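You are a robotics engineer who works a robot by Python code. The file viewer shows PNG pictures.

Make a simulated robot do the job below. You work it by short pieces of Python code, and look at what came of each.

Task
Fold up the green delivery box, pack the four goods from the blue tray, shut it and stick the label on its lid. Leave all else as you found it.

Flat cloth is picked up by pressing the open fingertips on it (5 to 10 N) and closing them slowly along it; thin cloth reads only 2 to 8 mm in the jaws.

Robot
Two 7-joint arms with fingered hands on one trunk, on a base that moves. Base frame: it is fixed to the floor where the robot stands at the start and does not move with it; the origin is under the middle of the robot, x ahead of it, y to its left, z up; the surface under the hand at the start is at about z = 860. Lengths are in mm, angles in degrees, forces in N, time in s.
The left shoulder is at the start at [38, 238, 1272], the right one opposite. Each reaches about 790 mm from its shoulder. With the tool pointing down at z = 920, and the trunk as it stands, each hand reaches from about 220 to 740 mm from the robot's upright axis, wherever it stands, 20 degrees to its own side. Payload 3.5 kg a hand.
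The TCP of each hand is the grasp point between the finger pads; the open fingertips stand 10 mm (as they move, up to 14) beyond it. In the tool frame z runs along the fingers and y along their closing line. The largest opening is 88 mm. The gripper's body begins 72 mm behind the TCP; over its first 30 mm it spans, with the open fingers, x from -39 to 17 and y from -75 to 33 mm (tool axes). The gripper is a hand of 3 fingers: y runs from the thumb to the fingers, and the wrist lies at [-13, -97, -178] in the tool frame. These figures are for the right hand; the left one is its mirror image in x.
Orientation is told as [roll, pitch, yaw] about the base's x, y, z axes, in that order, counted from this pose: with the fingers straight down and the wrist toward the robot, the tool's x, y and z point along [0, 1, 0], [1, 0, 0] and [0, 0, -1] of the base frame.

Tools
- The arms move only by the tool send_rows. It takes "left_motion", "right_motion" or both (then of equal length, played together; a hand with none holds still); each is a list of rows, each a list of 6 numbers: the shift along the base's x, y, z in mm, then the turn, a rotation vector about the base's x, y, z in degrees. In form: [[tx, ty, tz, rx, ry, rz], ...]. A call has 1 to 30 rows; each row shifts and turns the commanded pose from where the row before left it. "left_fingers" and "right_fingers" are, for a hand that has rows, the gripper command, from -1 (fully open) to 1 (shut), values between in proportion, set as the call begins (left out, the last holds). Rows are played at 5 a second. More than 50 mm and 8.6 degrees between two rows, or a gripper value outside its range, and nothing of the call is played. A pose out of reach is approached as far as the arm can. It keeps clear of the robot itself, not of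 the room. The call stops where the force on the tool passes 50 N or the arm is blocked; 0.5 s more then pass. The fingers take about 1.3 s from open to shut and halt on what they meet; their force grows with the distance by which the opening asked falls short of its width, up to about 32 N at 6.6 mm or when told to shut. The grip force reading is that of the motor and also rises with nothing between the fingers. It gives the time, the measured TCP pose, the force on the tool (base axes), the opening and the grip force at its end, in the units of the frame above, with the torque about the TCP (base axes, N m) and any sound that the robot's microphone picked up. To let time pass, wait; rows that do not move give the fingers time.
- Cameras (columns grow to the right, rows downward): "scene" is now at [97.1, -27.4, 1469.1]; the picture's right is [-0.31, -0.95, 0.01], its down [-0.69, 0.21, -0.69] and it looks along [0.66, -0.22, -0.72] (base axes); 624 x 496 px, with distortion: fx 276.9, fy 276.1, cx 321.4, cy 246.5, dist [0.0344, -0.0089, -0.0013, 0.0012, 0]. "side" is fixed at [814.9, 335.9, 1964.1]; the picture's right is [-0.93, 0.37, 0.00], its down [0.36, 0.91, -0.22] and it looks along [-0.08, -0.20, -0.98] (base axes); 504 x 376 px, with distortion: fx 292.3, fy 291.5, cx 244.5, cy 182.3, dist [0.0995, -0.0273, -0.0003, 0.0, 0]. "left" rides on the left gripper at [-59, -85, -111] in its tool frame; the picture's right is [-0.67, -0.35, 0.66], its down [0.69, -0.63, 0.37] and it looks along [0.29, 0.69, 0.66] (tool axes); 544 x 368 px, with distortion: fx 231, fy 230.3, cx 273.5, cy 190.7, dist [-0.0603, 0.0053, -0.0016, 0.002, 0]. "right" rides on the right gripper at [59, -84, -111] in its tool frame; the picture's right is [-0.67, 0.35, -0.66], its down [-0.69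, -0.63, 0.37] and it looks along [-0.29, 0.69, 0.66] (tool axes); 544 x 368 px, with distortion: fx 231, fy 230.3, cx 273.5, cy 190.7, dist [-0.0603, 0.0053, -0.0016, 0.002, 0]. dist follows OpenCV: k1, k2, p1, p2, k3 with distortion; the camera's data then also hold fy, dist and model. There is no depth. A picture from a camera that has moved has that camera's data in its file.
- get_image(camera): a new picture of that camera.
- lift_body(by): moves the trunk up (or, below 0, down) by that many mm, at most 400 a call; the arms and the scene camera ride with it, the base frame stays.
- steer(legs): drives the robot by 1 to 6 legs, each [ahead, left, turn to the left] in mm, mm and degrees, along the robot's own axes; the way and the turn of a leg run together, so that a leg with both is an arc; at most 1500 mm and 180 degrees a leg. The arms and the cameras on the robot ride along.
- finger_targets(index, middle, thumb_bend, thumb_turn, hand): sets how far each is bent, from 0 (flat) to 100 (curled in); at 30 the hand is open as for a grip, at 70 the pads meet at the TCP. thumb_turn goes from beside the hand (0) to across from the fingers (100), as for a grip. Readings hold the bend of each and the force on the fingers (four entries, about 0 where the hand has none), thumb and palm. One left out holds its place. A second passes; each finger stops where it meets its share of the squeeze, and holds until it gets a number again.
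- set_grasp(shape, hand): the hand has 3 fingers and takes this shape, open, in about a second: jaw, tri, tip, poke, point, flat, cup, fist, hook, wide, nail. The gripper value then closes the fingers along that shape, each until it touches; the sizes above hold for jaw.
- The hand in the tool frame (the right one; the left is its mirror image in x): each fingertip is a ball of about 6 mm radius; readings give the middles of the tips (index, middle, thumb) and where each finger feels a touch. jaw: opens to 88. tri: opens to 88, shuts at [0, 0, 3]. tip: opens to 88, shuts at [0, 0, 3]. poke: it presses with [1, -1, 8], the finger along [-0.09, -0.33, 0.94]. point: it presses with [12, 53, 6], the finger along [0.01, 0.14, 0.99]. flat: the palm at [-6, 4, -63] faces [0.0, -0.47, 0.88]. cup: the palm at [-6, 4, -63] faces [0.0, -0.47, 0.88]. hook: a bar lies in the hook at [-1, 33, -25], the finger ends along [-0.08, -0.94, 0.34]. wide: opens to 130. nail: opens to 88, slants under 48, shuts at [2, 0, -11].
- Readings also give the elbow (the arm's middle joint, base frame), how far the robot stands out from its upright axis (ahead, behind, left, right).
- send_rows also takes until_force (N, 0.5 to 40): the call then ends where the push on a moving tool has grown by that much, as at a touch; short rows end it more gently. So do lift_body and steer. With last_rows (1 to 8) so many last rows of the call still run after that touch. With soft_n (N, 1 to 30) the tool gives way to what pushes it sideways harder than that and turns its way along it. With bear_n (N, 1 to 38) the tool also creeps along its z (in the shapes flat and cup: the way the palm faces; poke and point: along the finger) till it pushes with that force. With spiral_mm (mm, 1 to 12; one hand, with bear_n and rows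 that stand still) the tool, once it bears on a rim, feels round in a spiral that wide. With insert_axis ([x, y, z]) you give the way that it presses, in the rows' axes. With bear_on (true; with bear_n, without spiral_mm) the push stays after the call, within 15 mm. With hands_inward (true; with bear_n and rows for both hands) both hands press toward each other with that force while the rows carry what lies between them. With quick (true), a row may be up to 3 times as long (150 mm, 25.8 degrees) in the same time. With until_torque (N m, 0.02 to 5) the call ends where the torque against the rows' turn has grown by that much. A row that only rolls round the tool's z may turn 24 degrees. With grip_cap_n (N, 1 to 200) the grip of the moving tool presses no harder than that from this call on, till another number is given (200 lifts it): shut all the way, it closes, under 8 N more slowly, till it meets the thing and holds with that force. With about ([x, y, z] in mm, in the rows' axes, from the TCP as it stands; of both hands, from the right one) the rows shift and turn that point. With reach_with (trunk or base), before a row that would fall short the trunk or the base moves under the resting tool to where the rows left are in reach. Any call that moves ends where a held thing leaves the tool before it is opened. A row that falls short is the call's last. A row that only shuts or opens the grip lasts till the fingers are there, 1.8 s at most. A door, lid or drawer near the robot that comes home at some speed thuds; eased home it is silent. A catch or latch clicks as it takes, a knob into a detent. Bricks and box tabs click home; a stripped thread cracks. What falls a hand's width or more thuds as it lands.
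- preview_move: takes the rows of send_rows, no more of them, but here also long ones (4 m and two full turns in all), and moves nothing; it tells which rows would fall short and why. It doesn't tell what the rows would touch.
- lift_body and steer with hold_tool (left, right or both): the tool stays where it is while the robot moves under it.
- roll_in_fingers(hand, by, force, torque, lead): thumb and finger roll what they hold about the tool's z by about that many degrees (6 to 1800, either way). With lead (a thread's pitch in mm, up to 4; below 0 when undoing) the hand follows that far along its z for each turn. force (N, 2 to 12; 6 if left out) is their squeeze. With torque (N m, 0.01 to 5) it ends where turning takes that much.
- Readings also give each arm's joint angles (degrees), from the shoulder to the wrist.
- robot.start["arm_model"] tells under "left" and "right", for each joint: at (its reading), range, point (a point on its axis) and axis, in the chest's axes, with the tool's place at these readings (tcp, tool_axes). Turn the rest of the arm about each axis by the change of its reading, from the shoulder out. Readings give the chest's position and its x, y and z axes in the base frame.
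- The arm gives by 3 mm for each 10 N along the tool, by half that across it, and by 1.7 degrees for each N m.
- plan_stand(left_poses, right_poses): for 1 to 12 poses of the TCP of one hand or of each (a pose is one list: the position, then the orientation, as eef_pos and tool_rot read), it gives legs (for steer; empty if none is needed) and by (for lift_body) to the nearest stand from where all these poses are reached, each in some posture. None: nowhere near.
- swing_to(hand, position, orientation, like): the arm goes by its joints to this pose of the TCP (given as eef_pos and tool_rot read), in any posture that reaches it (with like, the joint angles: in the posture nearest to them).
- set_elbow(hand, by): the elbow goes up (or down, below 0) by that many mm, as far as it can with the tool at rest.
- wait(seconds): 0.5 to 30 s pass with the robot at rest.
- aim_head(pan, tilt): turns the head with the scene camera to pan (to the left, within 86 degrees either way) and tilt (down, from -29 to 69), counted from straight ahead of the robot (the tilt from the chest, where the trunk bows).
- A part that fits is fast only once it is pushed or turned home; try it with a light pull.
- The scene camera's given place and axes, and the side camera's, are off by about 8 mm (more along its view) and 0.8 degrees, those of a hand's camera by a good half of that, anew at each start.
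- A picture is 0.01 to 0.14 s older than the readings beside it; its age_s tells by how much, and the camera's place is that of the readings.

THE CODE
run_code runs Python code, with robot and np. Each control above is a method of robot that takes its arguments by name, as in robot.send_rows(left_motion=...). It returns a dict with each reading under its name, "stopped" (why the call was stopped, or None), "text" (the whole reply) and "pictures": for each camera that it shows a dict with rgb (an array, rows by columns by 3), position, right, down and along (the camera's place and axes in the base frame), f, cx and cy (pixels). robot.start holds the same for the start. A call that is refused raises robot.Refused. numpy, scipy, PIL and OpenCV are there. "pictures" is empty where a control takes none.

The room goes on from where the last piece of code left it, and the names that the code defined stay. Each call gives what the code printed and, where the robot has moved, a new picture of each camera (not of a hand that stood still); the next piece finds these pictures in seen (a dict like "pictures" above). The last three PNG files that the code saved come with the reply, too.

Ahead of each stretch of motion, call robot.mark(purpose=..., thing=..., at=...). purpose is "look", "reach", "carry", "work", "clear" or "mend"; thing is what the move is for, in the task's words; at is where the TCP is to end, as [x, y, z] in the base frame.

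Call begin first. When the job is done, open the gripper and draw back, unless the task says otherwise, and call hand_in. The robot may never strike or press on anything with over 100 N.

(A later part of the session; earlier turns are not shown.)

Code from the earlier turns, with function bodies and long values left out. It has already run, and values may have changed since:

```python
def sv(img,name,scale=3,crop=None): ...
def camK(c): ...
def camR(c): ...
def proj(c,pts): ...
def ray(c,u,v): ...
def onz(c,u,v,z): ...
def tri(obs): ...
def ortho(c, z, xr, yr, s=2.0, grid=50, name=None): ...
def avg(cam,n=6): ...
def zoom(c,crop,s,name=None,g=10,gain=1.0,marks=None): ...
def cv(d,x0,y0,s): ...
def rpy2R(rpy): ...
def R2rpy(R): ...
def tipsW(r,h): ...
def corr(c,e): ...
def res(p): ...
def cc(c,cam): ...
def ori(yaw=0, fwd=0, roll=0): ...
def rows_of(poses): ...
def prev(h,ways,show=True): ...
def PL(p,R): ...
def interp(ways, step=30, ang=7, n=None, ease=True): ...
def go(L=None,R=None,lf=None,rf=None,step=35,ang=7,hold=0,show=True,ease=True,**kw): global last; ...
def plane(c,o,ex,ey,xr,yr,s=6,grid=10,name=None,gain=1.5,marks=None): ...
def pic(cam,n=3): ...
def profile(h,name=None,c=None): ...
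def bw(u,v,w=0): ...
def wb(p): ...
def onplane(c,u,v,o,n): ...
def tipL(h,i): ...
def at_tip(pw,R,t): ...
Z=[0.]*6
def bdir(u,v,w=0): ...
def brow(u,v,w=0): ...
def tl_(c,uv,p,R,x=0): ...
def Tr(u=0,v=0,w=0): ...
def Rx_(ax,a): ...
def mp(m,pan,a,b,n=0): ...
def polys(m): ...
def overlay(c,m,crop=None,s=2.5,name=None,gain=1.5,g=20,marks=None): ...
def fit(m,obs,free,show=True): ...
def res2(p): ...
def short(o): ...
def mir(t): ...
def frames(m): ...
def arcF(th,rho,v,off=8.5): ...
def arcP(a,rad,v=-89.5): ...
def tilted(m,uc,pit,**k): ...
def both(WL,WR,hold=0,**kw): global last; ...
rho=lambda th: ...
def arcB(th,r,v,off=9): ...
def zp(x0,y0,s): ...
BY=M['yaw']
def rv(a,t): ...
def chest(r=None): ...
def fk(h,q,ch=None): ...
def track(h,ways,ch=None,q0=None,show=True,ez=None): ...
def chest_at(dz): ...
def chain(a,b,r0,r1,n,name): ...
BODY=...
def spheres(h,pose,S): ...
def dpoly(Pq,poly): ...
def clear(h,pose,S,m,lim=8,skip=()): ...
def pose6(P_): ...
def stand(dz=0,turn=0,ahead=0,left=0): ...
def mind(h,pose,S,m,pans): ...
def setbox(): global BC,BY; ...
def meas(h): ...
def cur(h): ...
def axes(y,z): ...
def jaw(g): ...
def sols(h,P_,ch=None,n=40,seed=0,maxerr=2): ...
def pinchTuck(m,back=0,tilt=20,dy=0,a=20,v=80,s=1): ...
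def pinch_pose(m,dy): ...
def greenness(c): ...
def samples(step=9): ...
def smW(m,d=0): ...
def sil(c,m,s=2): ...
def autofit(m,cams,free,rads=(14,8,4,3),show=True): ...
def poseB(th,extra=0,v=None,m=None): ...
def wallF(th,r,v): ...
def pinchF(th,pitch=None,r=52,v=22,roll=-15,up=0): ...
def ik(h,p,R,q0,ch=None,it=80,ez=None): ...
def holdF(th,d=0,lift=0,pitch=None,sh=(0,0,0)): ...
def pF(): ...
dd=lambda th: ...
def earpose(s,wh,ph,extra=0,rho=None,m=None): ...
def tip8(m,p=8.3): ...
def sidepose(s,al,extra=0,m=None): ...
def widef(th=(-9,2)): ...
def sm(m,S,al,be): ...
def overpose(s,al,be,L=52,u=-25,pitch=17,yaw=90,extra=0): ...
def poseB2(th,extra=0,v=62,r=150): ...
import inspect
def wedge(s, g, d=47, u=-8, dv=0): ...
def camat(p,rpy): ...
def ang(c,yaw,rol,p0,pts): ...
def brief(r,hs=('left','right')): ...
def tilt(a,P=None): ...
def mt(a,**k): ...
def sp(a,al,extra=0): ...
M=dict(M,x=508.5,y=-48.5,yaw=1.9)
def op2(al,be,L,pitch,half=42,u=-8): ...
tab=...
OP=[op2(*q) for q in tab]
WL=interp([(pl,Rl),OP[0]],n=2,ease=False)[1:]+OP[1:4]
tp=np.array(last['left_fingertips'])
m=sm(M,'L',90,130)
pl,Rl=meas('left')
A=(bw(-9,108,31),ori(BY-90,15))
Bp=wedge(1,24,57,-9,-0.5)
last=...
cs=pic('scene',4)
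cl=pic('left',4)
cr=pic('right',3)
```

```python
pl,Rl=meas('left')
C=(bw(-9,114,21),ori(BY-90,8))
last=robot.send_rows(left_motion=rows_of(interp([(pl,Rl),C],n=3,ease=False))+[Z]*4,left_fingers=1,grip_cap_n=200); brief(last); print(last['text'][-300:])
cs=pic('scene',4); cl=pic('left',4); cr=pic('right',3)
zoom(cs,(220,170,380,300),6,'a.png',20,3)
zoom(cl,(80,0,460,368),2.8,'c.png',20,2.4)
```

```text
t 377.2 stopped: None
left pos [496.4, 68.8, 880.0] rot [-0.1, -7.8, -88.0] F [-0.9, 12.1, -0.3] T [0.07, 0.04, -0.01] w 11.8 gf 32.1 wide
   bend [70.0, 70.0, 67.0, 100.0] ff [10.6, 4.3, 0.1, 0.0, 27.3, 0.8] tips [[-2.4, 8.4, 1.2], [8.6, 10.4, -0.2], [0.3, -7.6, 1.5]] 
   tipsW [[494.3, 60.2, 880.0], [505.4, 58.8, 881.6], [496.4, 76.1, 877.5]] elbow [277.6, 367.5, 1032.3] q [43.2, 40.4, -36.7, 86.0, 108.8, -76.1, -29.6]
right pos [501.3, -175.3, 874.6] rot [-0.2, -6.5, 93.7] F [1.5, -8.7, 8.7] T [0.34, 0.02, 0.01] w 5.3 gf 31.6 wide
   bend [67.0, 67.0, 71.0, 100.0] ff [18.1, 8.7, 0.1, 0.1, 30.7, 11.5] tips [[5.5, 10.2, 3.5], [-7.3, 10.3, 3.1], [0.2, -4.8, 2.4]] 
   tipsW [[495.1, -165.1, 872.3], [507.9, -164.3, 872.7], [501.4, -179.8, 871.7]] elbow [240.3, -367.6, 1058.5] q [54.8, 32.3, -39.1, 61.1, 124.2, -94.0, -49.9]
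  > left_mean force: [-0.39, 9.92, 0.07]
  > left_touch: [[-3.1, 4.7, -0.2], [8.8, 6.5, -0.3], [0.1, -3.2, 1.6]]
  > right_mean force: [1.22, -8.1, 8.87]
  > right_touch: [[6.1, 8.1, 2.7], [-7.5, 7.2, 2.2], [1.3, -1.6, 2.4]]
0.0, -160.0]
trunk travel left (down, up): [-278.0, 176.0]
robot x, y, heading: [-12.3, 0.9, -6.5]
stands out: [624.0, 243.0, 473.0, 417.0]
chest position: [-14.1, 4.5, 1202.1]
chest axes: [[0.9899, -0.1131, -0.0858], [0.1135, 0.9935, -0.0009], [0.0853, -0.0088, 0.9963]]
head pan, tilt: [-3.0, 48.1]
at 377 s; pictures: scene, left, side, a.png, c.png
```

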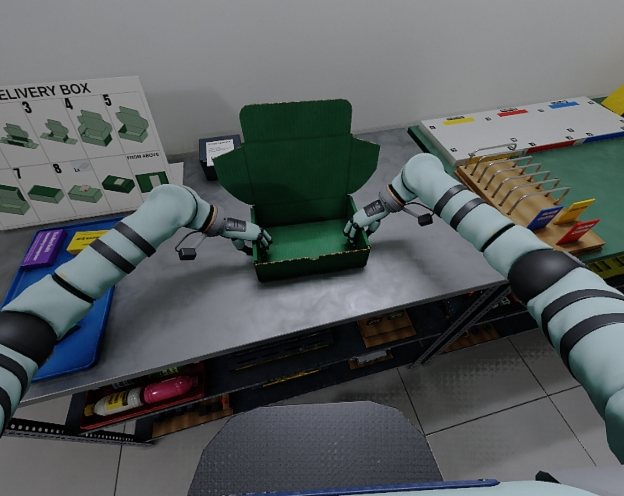

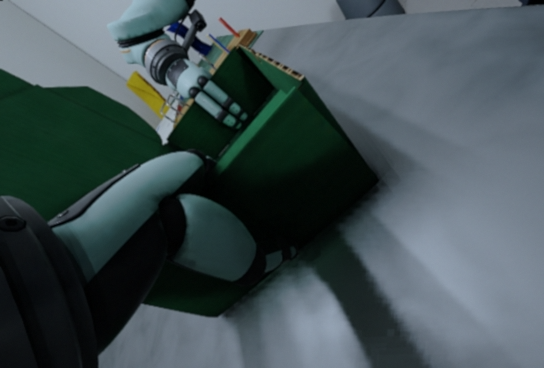

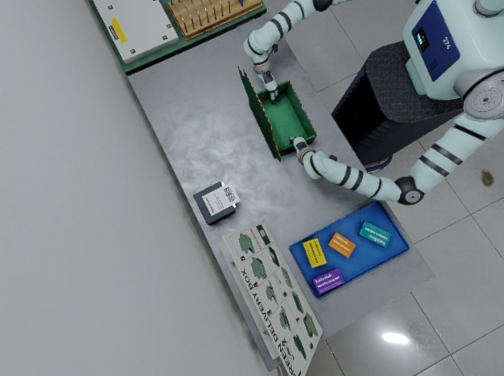

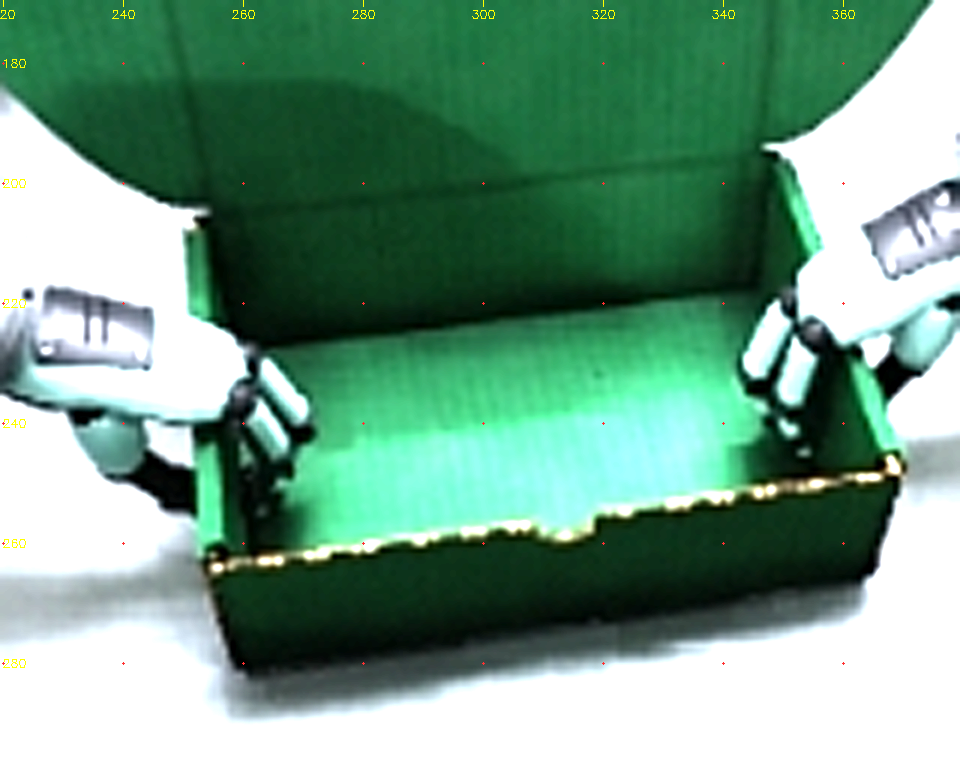

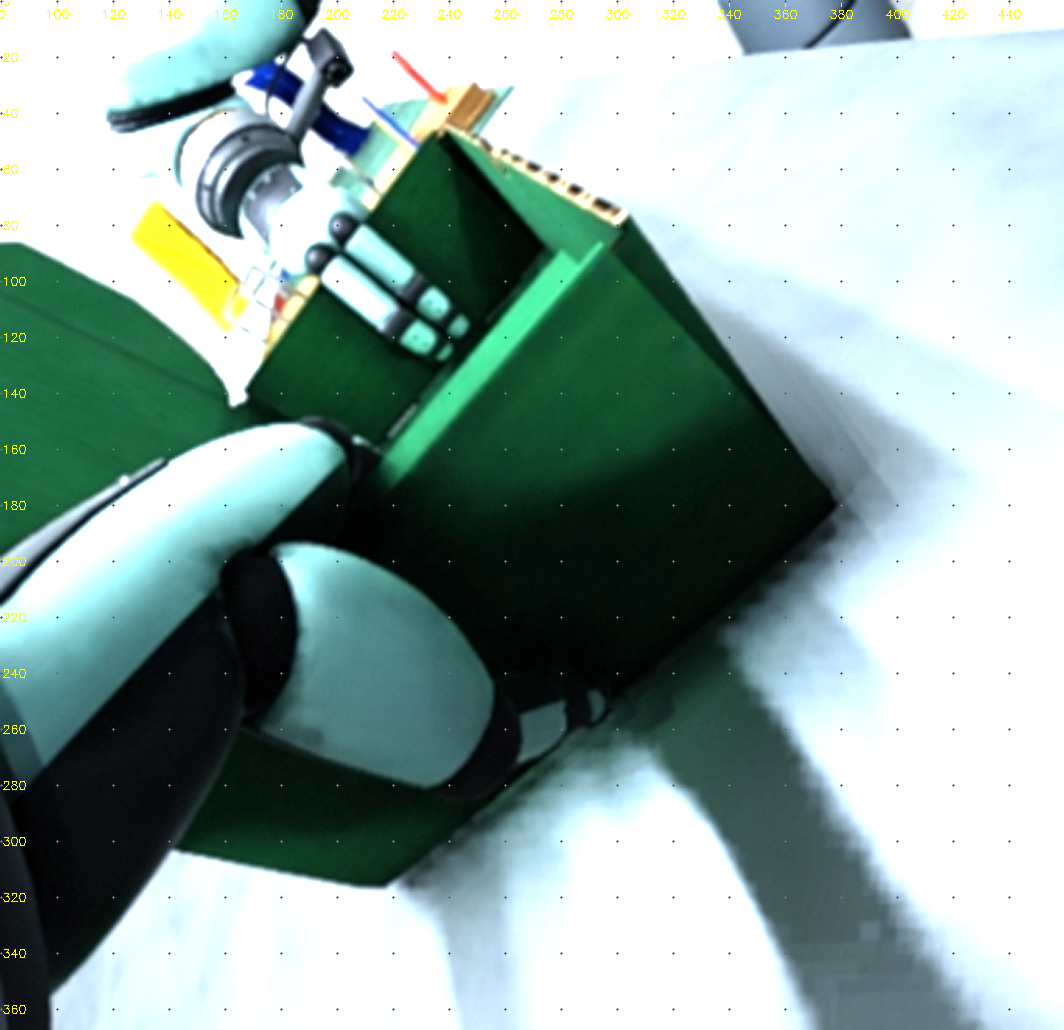

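```python
robot.mark(purpose='work',thing='top of the left side wall of the green delivery box',at=[496.,70.,875.])
last=robot.send_rows(left_motion=[[0,1.2,-1,0,0,0]]*3+[Z]*7,grip_cap_n=9,bear_n=34); brief(last); print(last['text'][-200:])
cs=pic('scene',6); cl=pic('left',6); cr=pic('right',6)
zoom(cs,(220,170,380,300),6,'a.png',20,3)
zoom(cl,(190,40,330,180),7.5,'c.png',10,2.6)
zoom(cr,(220,30,360,170),7.5,'b.png',10,2.6)
```

```text
t 379.4 stopped: None
left pos [496.0, 67.5, 872.3] rot [0.1, -8.6, -88.4] F [-0.7, 10.6, 33.0] T [0.01, 0.14, 0.03] w 14.0 gf 8.8 wide
   bend [69.0, 65.0, 66.0, 100.0] ff [0.3, 0.0, 0.1, 0.0, 10.5, 26.7] tips [[-4.4, 10.2, 1.3], [9.1, 13.1, 2.2], [0.1, -9.2, 1.7]] 
   tipsW [[491.9, 57.1, 872.5], [505.5, 54.5, 872.1], [495.9, 76.3, 869.2]] elbow [276.2, 364.1, 1031.1] q [42.7, 39.2, -36.3, 83.7, 109.2, -75.6, -32.7]
right pos [500.0, -175.6, 873.8] rot [-0.2, -6.2, 93.8] F [5.4, -6.6, 7.0] T [0.09, 0.04, -0.06] w 4.6 gf 32.0 wide
   bend [67.0, 67.0, 72.0, 100.0] ff [18.0, 8.7, 0.0, 0.1, 30.8, 7.6] tips [[5.5, 10.2, 3.5], [-7.7, 10.6, 2.9], [0.2, -4.8, 2.4]] 
   tipsW [[493.8, -165.5, 871.4], [507.0, -164.3, 872.1], [500.1, -180.1, 870.9]] elbow [244.6, -368.5, 1060.9] q [55.2, 31.8, -39.3, 60.2, 123.9, -94.0, -50.1]
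  > left_mean force: [-0.27, 11.13, 30.92]
  > left_touch: [-, -, [0.1, -4.9, 3.4]]
  > right_mean force: [5.1, -7.3, 7.44]
  > right_touch: [[7.5, 6.9, 2.2], [-7.8, 7.1, 2.0], [0.8, -1.8, 2.7]]
  > heard: click, click
43.0, 467.0, 415.0]
chest position: [-17.2, 3.8, 1202.7]
chest axes: [[0.9901, -0.1132, -0.0826], [0.1136, 0.9935, -0.0001], [0.0821, -0.0092, 0.9966]]
head pan, tilt: [-3.0, 48.1]
heard: click, click
at 379 s; pictures: scene, left, side, a.png, c.png, b.png
```

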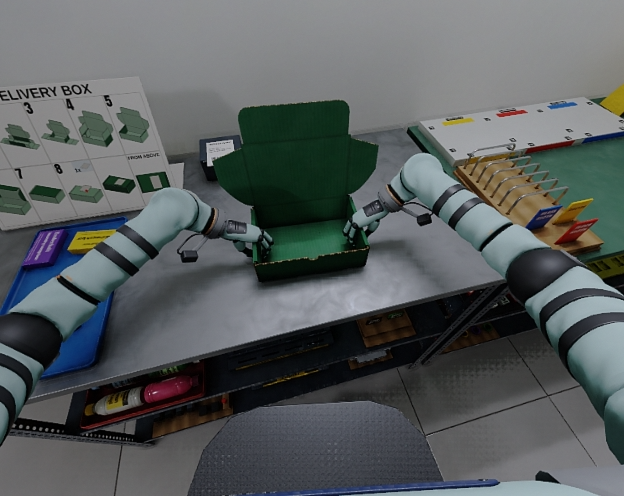

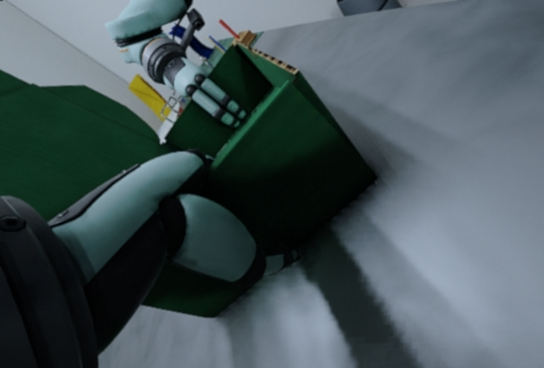

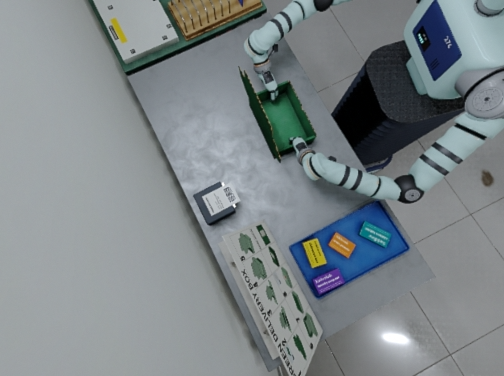

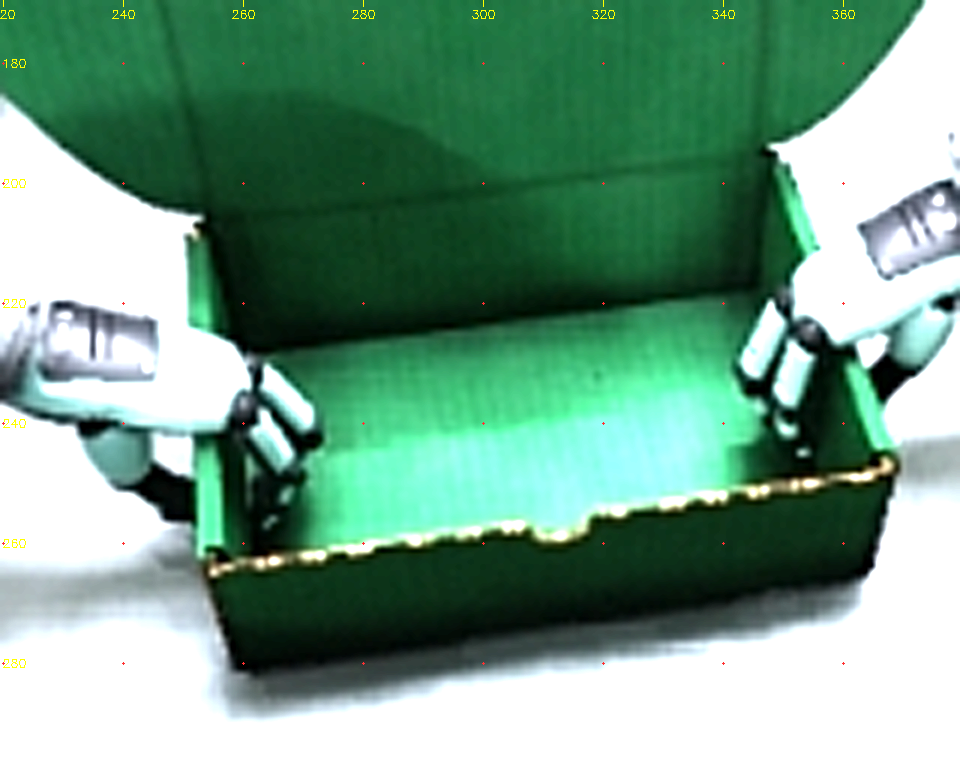

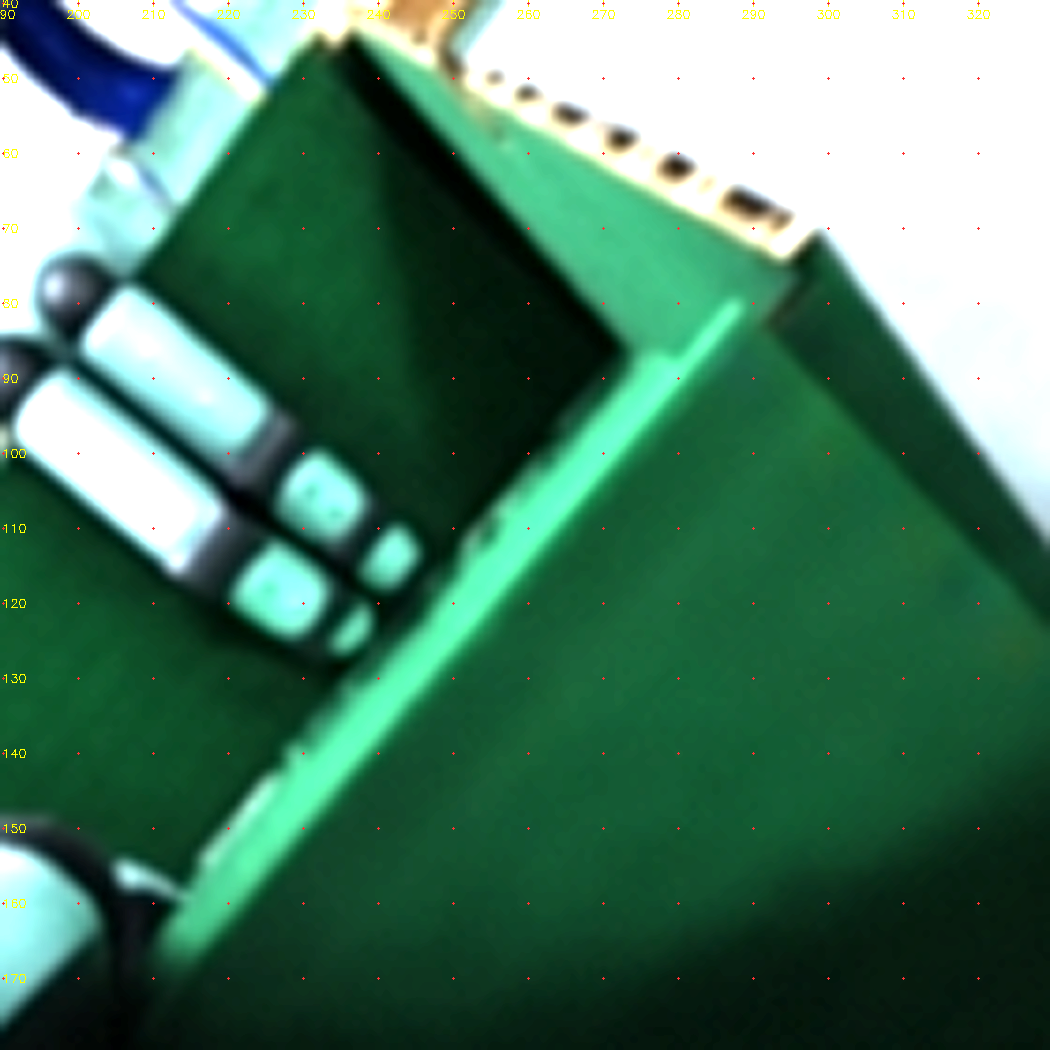

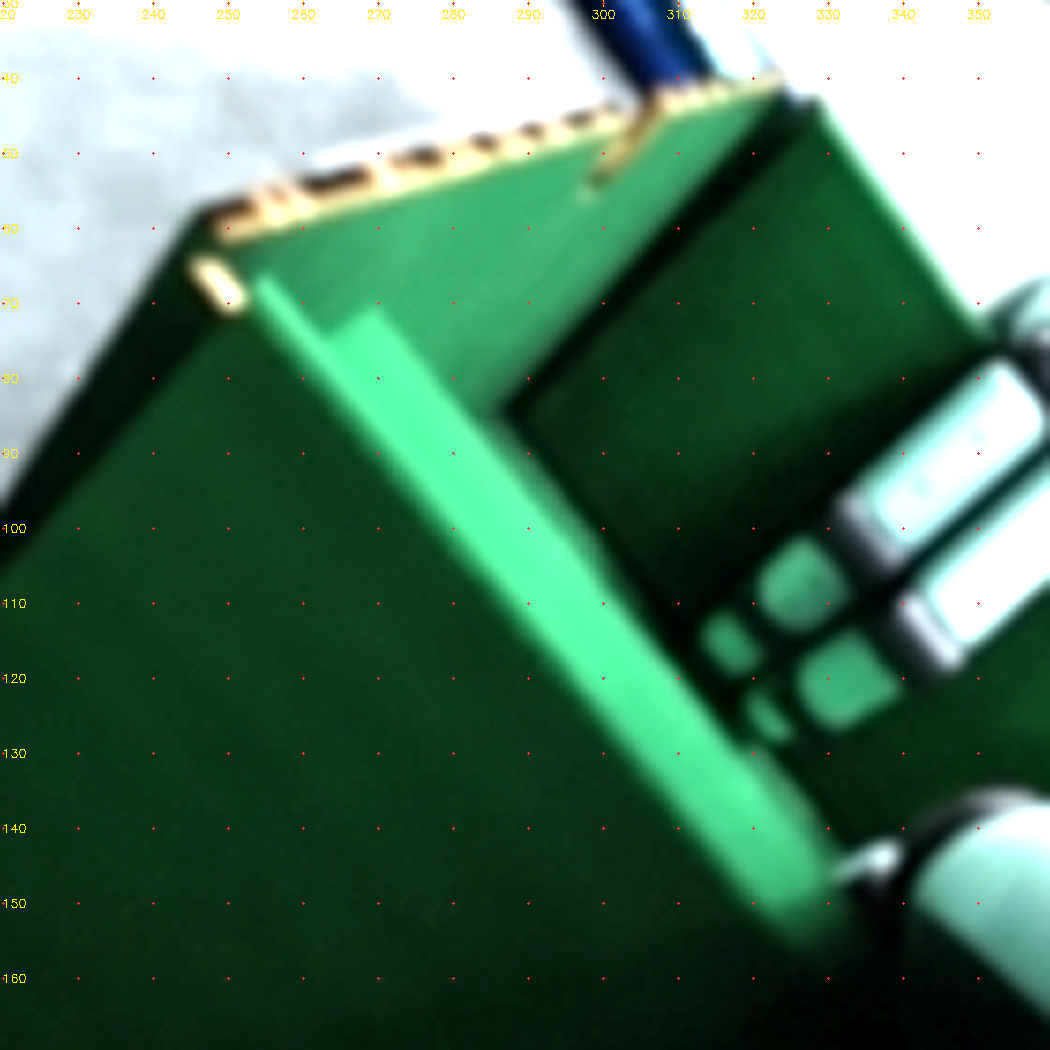

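```python
robot.mark(purpose='work',thing='top of the right side wall of the green delivery box',at=[500.,-172.,872.])
last=robot.send_rows(right_motion=[[0,1.2,0,0.6,0,0]]*3+[Z]*7,right_fingers=0.6,bear_n=36); brief(last)
cs=pic('scene',6); cl=pic('left',6); cr=pic('right',6)
zoom(cl,(190,40,330,180),7.5,'c.png',10,2.6)
zoom(cr,(220,30,360,170),7.5,'b.png',10,2.6)
```

```text
t 381.8 stopped: None
left pos [496.0, 67.6, 872.6] rot [-0.2, -8.4, -88.3] F [6.2, 7.4, 29.5] T [0.02, 0.4, 0.02] w 13.7 gf 9.6 wide
   bend [69.0, 65.0, 66.0, 100.0] ff [0.3, 0.1, 0.0, 0.0, 8.9, 25.9] tips [[-4.4, 10.2, 1.3], [9.1, 13.1, 2.2], [0.5, -8.9, 1.2]] 
   tipsW [[491.9, 57.2, 872.8], [505.5, 54.6, 872.3], [496.2, 76.2, 870.1]] elbow [278.2, 361.1, 1032.8] q [43.0, 38.9, -36.5, 82.8, 109.5, -75.8, -32.7]
right pos [500.4, -169.2, 872.4] rot [-0.8, -6.4, 93.8] F [-0.6, -7.8, 35.2] T [-0.9, 0.04, 0.0] w 28.5 gf 0.0 wide
   bend [59.0, 58.0, 56.0, 100.0] ff [0.1, 0.0, 0.1, 0.1, 32.9, 1.6] tips [[5.0, 19.9, 3.4], [-9.3, 19.1, 3.1], [-0.8, -21.2, 2.3]] 
   tipsW [[494.1, -149.4, 871.2], [508.4, -149.3, 871.6], [502.6, -189.9, 867.8]] elbow [243.0, -361.8, 1057.6] q [55.1, 30.9, -39.1, 59.5, 123.1, -93.1, -51.0]
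  > left_mean force: [3.2, 7.21, 29.81]
  > left_touch: [[-5.0, 4.5, 0.9], -, [1.2, -5.2, 3.1]]
  > right_mean force: [-0.16, -3.99, 20.91]
  > right_touch: [-, -, [3.0, -23.2, 9.7]]
at 382 s; pictures: scene, right, side, c.png, b.png
```

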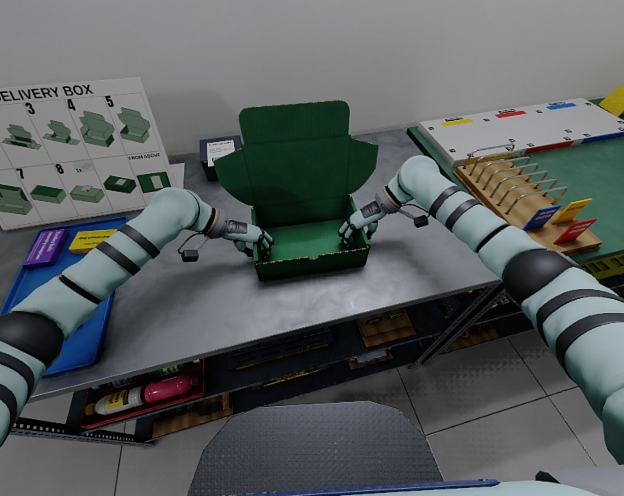

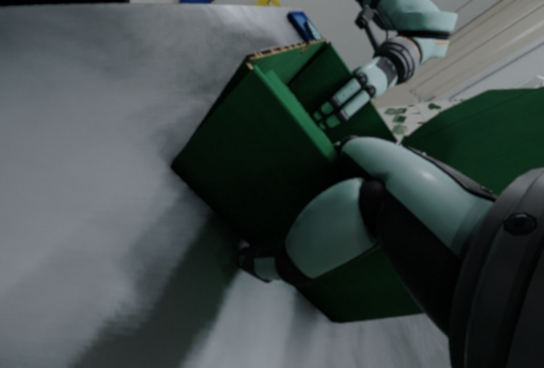

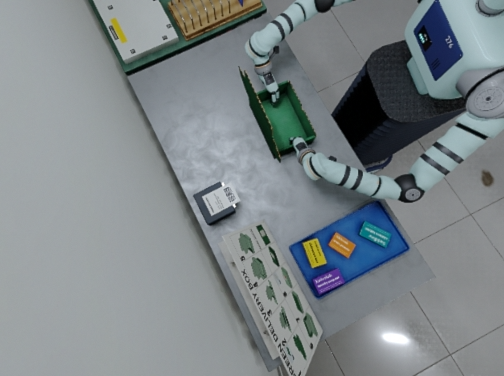

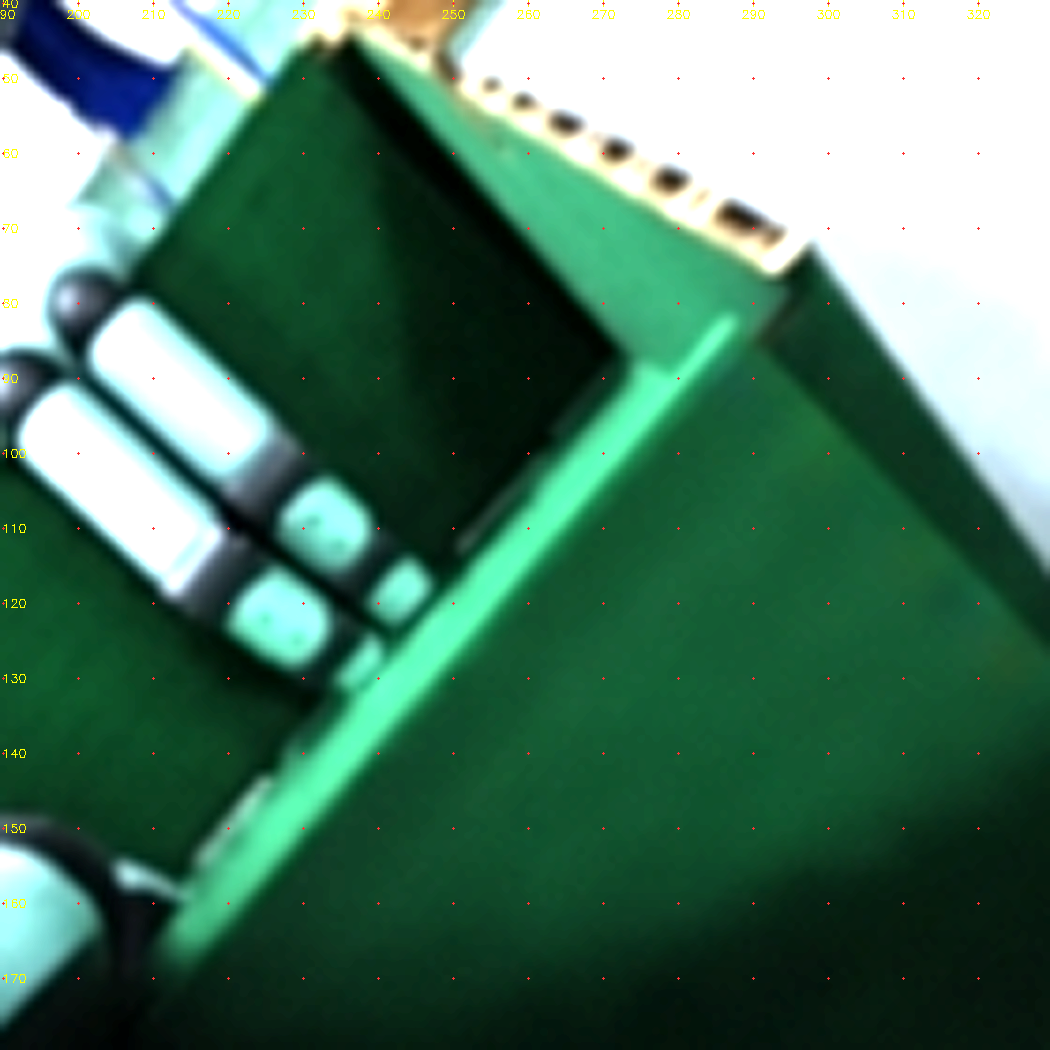

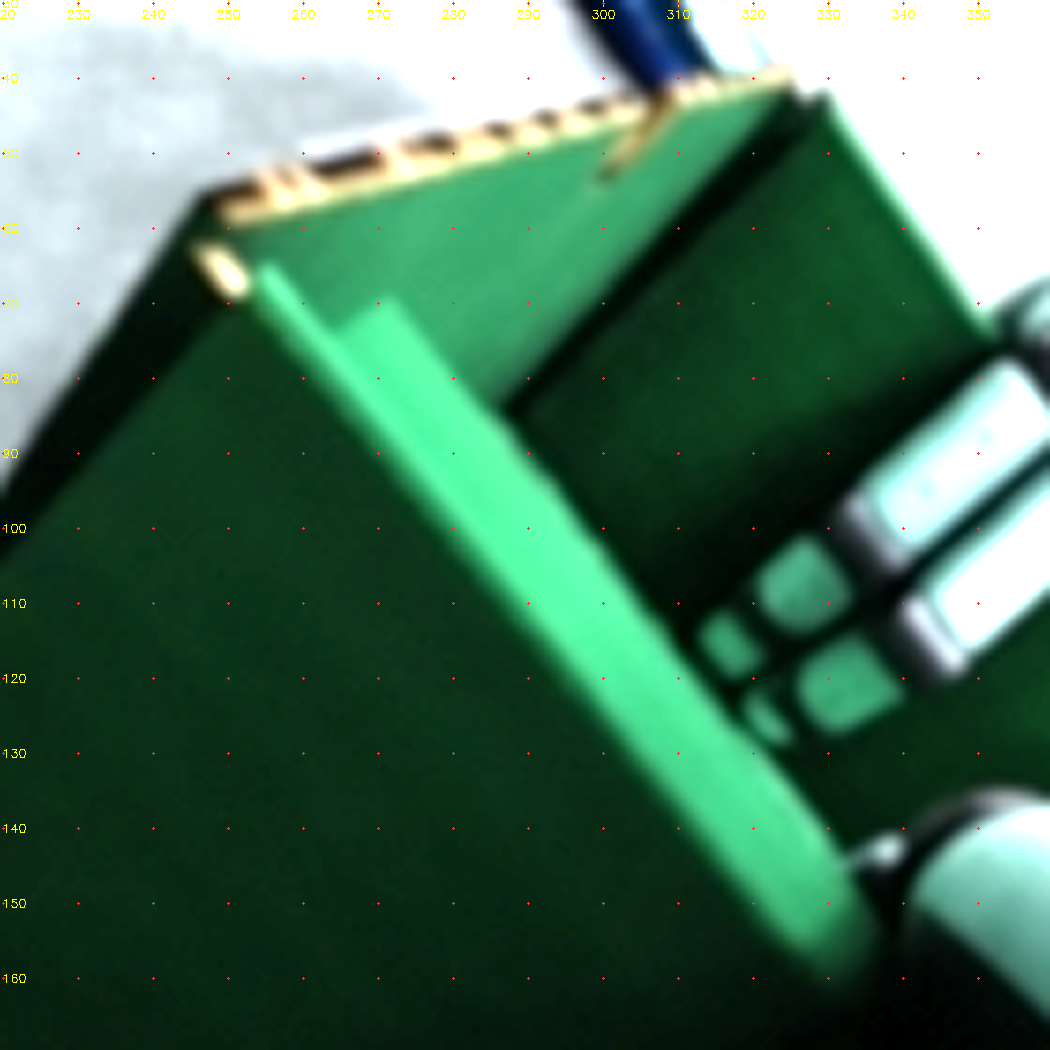

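```python
robot.mark(purpose='mend',thing='top of the right side wall of the green delivery box',at=[500.,-170.,870.])
last=robot.send_rows(right_motion=[[0,0,4.5,-0.8,0,0]]*3+[Z]*3,right_fingers=-1,left_motion=[[0,1.0,2.2,0,0,0]]*3+[Z]*3); brief(last)
if last['right_finger forces'][4]<1.5 and not last['stopped']:
    last=robot.send_rows(right_motion=[Z]*9,bear_n=36); brief(last)
cs=pic('scene',6); cl=pic('left',6); cr=pic('right',6)
zoom(cl,(190,40,330,180),7.5,'c.png',10,2.6)
zoom(cr,(220,30,360,170),7.5,'b.png',10,2.6)
```

```text
t 384.0 stopped: None
left pos [497.3, 68.9, 873.9] rot [0.1, -8.2, -88.3] F [-1.0, 2.9, 14.7] T [0.2, 0.06, -0.03] w 12.7 gf 8.9 wide
   bend [68.0, 66.0, 67.0, 100.0] ff [1.5, 0.4, 0.0, 0.0, 7.3, 16.1] tips [[-5.0, 11.0, 2.7], [9.3, 12.5, 2.1], [-0.1, -7.7, 2.4]] 
   tipsW [[492.6, 57.5, 872.8], [507.0, 56.5, 873.6], [497.0, 76.2, 870.4]] elbow [274.8, 364.8, 1034.1] q [42.7, 39.6, -36.5, 84.3, 109.0, -75.7, -32.1]
right pos [500.1, -169.2, 871.0] rot [-0.4, -5.3, 93.8] F [-1.2, 2.4, 3.2] T [-0.12, -0.04, -0.01] w 129.1 gf 0.0 wide
   bend [12.0, 15.0, 0.0, 100.0] ff [0.1, 0.0, 0.1, 0.0, 0.0, 3.2] tips [[6.9, 70.9, -11.8], [-8.5, 70.5, -10.7], [0.0, -70.1, -13.2]] 
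   tipsW [[488.5, -100.3, 889.3], [503.9, -99.6, 888.2], [504.7, -240.1, 877.7]] elbow [242.0, -366.9, 1060.0] q [55.2, 31.3, -39.8, 61.0, 122.2, -93.1, -49.4]
  > left_mean force: [-1.79, 3.11, 15.61]
  > left_touch: [[-5.1, 5.6, 0.9], -, [0.0, -2.5, 1.7]]
  > right_mean force: [-0.2, 1.11, 1.05]
t 385.9 stopped: None
left pos [494.9, 68.3, 873.3] rot [0.0, -8.1, -88.3] F [3.5, 0.0, 14.7] T [0.26, 0.18, 0.02] w 12.5 gf 9.4 wide
   bend [67.0, 66.0, 67.0, 100.0] ff [1.8, 0.5, 0.0, 0.0, 6.5, 15.5] tips [[-5.0, 11.0, 2.7], [9.3, 12.5, 2.1], [-0.4, -6.9, 2.5]] 
   tipsW [[490.2, 56.9, 872.2], [504.6, 55.9, 873.0], [494.3, 74.8, 869.9]] elbow [278.1, 359.7, 1031.6] q [43.1, 39.2, -36.7, 83.3, 109.2, -75.9, -32.2]
right pos [502.0, -163.3, 864.7] rot [-0.7, -5.0, 93.9] F [-1.8, 4.3, 35.1] T [-0.58, 0.12, -0.03] w 129.1 gf 0.1 wide
   bend [12.0, 15.0, 0.0, 100.0] ff [0.1, 0.0, 0.0, 0.1, 0.0, 34.0] tips [[6.9, 70.9, -11.8], [-8.5, 70.5, -10.7], [0.0, -70.1, -13.2]] 
   tipsW [[490.2, -94.3, 882.5], [505.6, -93.6, 881.6], [506.7, -234.1, 871.7]] elbow [252.0, -355.5, 1055.9] q [55.4, 29.8, -39.9, 58.7, 121.1, -92.4, -50.9]
  > left_mean force: [2.51, 0.94, 14.94]
  > left_touch: [[-5.6, 7.0, 0.7], [8.8, 7.1, 1.4], [0.8, -3.3, 1.8]]
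  > right_mean force: [-1.02, 2.33, 26.35]
  > heard: click, click
at 386 s; pictures: scene, right, side, c.png, b.png
```

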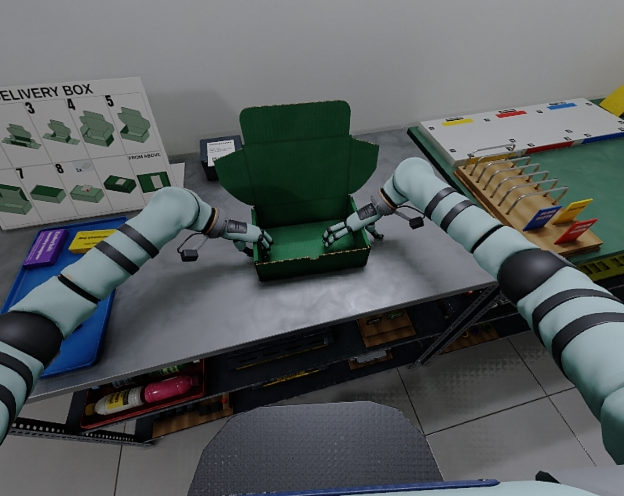

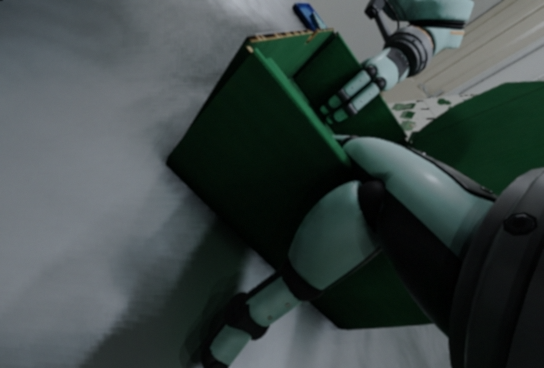

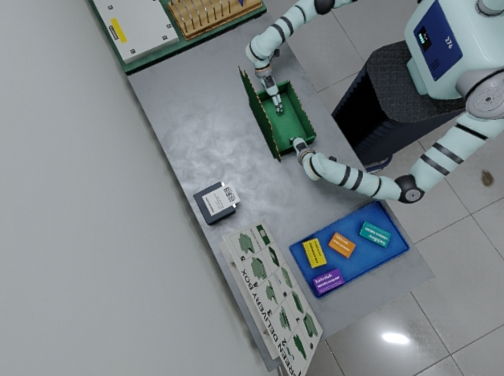

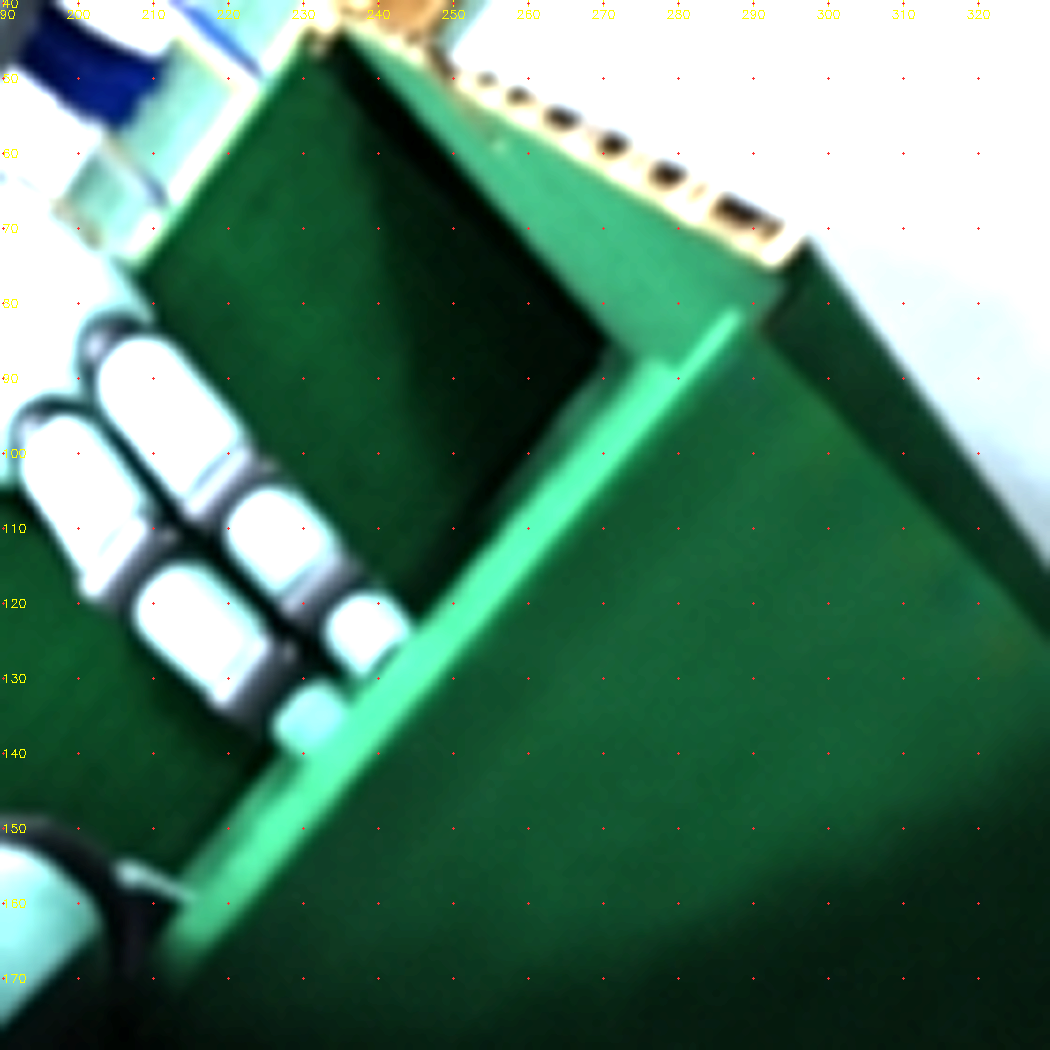

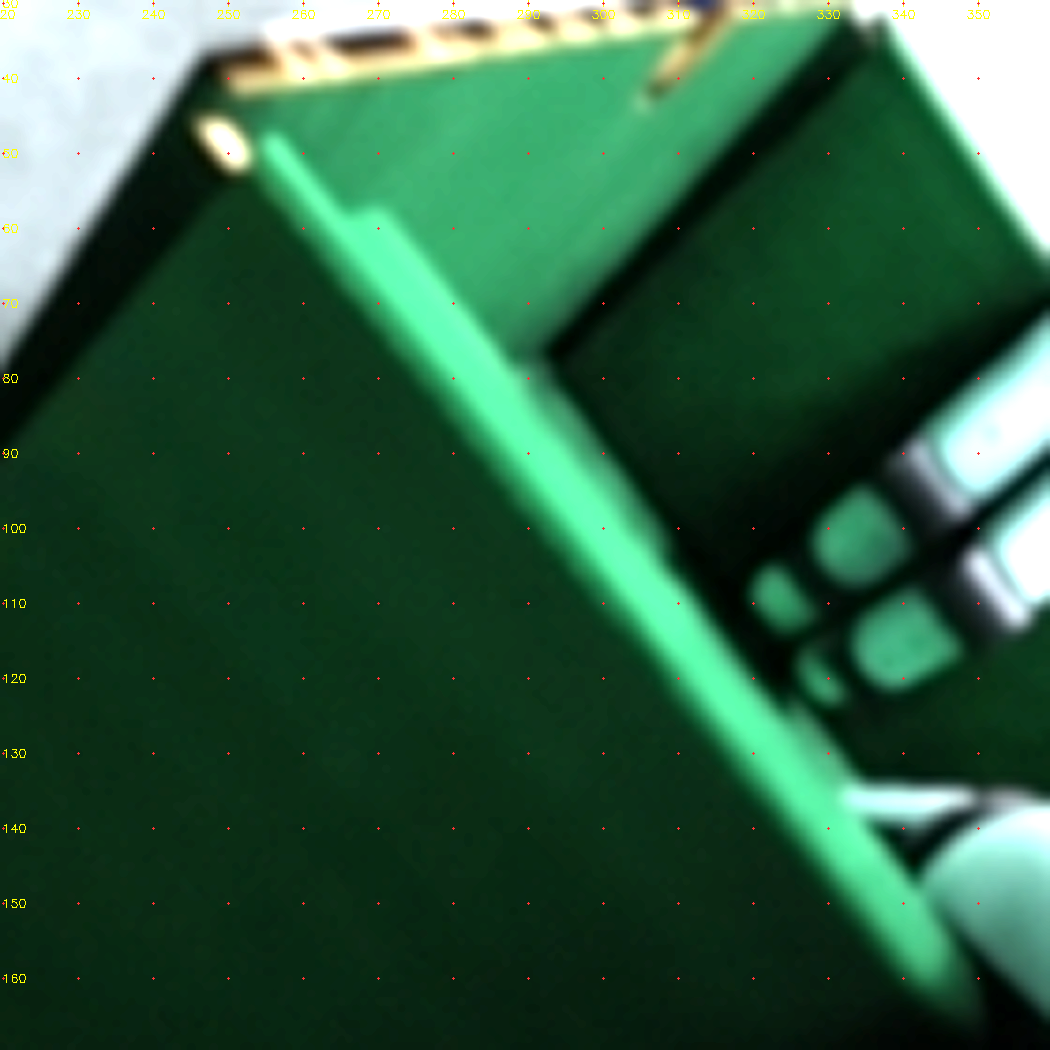

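```python
cd=pic('side',10); cs=pic('scene',10)
zoom(cd,(280,190,420,310),8,'a.png',10,1.3)
zoom(cs,(0,200,140,400),5.5,'b.png',10,1.6)
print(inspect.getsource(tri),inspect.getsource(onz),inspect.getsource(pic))
```

```text
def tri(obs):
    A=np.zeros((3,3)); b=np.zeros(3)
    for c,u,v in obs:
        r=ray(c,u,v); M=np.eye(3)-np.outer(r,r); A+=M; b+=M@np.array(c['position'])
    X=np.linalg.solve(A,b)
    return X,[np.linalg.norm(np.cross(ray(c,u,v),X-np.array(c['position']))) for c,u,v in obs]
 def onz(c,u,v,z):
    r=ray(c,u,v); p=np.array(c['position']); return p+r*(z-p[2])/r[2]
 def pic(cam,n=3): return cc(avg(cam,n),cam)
at 386 s; pictures: a.png, b.png
```

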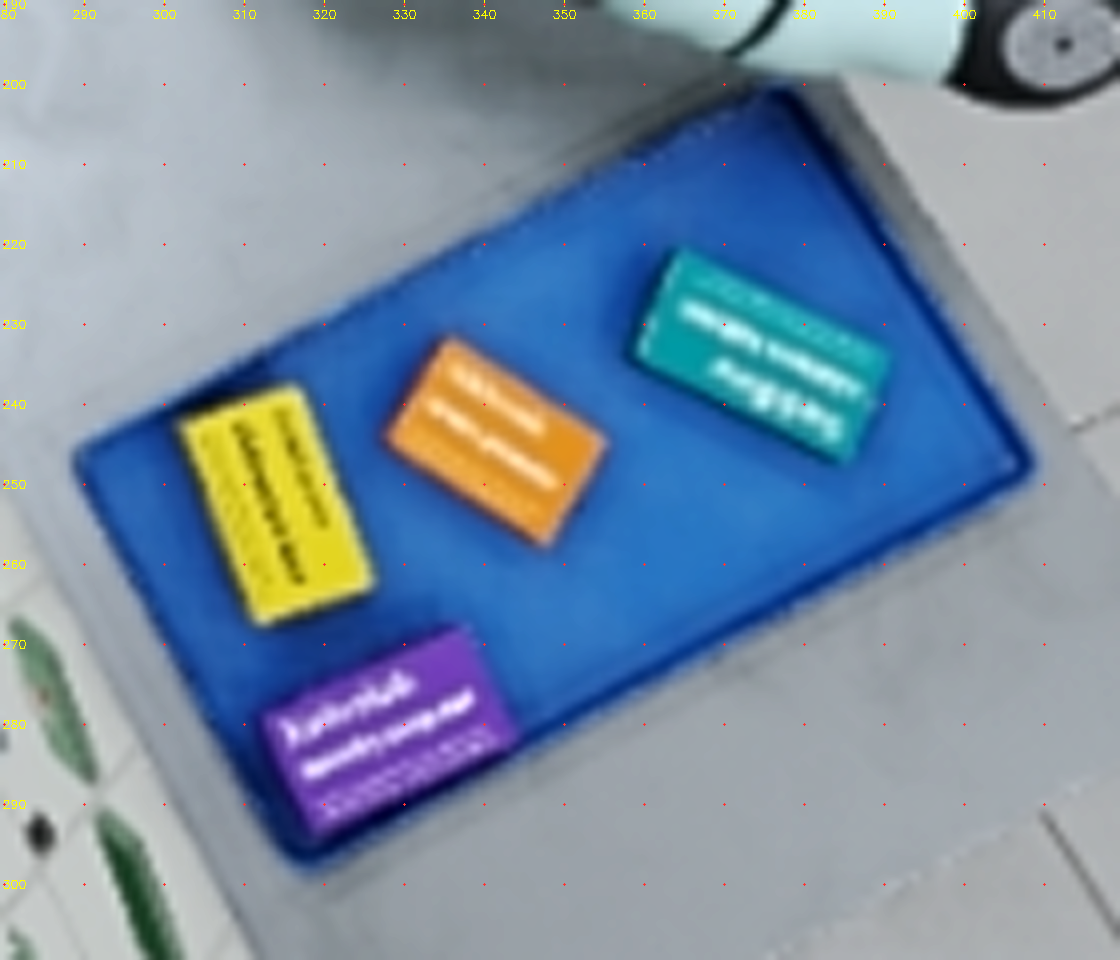

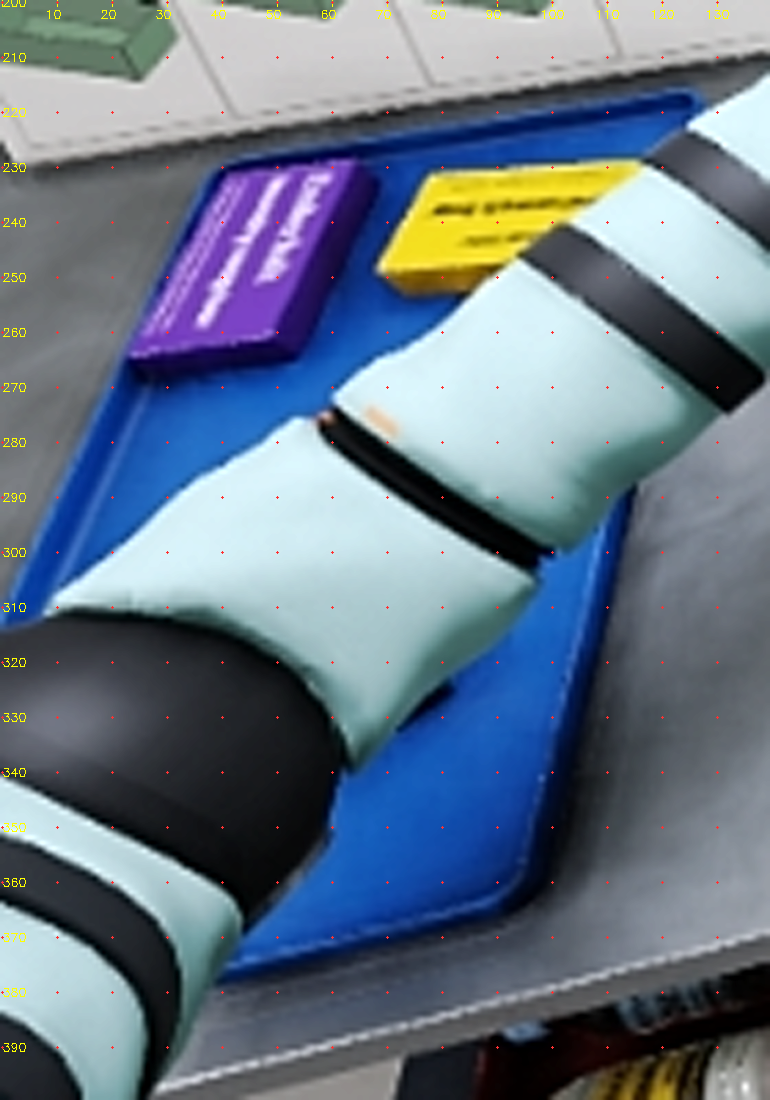

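```python
for a,b in [((312,278.5),(64.5,228.5)),((319,294.3),(40.5,230.3)),((337.5,267.3),(50.5,261)),((344.5,283),(23,263.5)),((311.3,268.2),(78,231)),((326.5,262.3),(68,248.7))]:
    X,e=tri([(cd,*a),(cs,*b)]); print(np.round(X,1),np.round(e,1))
print('bottoms',[np.round(onz(cs,*q,863),1) for q in [(68.5,232.5),(53.5,265),(26.5,268),(73,253.3)]])
CS=dict(yellow=[(301.5,242.3),(316.5,237.5),(326.5,262.3),(311.3,268.2)],orange=[(335.7,231.2),(355.5,244.5),(347.7,258),(327.5,244.3)],teal=[(364.3,220.3),(391,233.5),(385.5,248),(358.5,234.3)],purple=[(312,278.5),(337.5,267.3),(344.5,283),(319,294.3)])
for k,v in CS.items():
    Q=np.array([onz(cd,*q,886) for q in v]); e1=(Q[1]-Q[0]+Q[2]-Q[3])/2; e2=(Q[3]-Q[0]+Q[2]-Q[1])/2
    print(k,np.round(Q.mean(0),1),np.round([np.linalg.norm(e1),np.linalg.norm(e2)],1),np.round([np.degrees(np.arctan2(e1[1],e1[0])),np.degrees(np.arctan2(e2[1],e2[0]))],1))
print('tray',[np.round(onz(cd,*q,875)) for q in [(287.5,246.5),(377.5,198.5),(410,248),(317,299.5)]])
```

```text
[642.6 529.9 882.7] [0.8 0.8]
[643.4 583.4 883.6] [0.6 0.6]
[544.8 527.3 880.2] [1.1 1.1]
[546.1 582.1 880.9] [1.2 1.2]
[630.4 497.8 881.3] [0. 0.]
[573.1 498.5 883.9] [0.3 0.3]
bottoms [array([647.4, 536.5, 863. ]), array([546.9, 532.5, 863. ]), array([547.3, 587.6, 863. ]), array([576., 502., 863.])]
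yellow [599.8 452.1 886. ] [57.4 91.5] [177.1  86.9]
orange [497.5 462.5 886. ] [80.5 56.2] [123.2  33.7]
teal [373.3 471.8 886. ] [99.1 55.9] [130.3  41.8]
purple [594.8 555.3 886. ] [97.5 54.7] [-179.1   89.5]
tray [array([677., 400., 875.]), array([299., 362., 875.]), array([280., 560., 875.]), array([655., 598., 875.])]
at 386 s; pictures: none, as the robot has not moved
```

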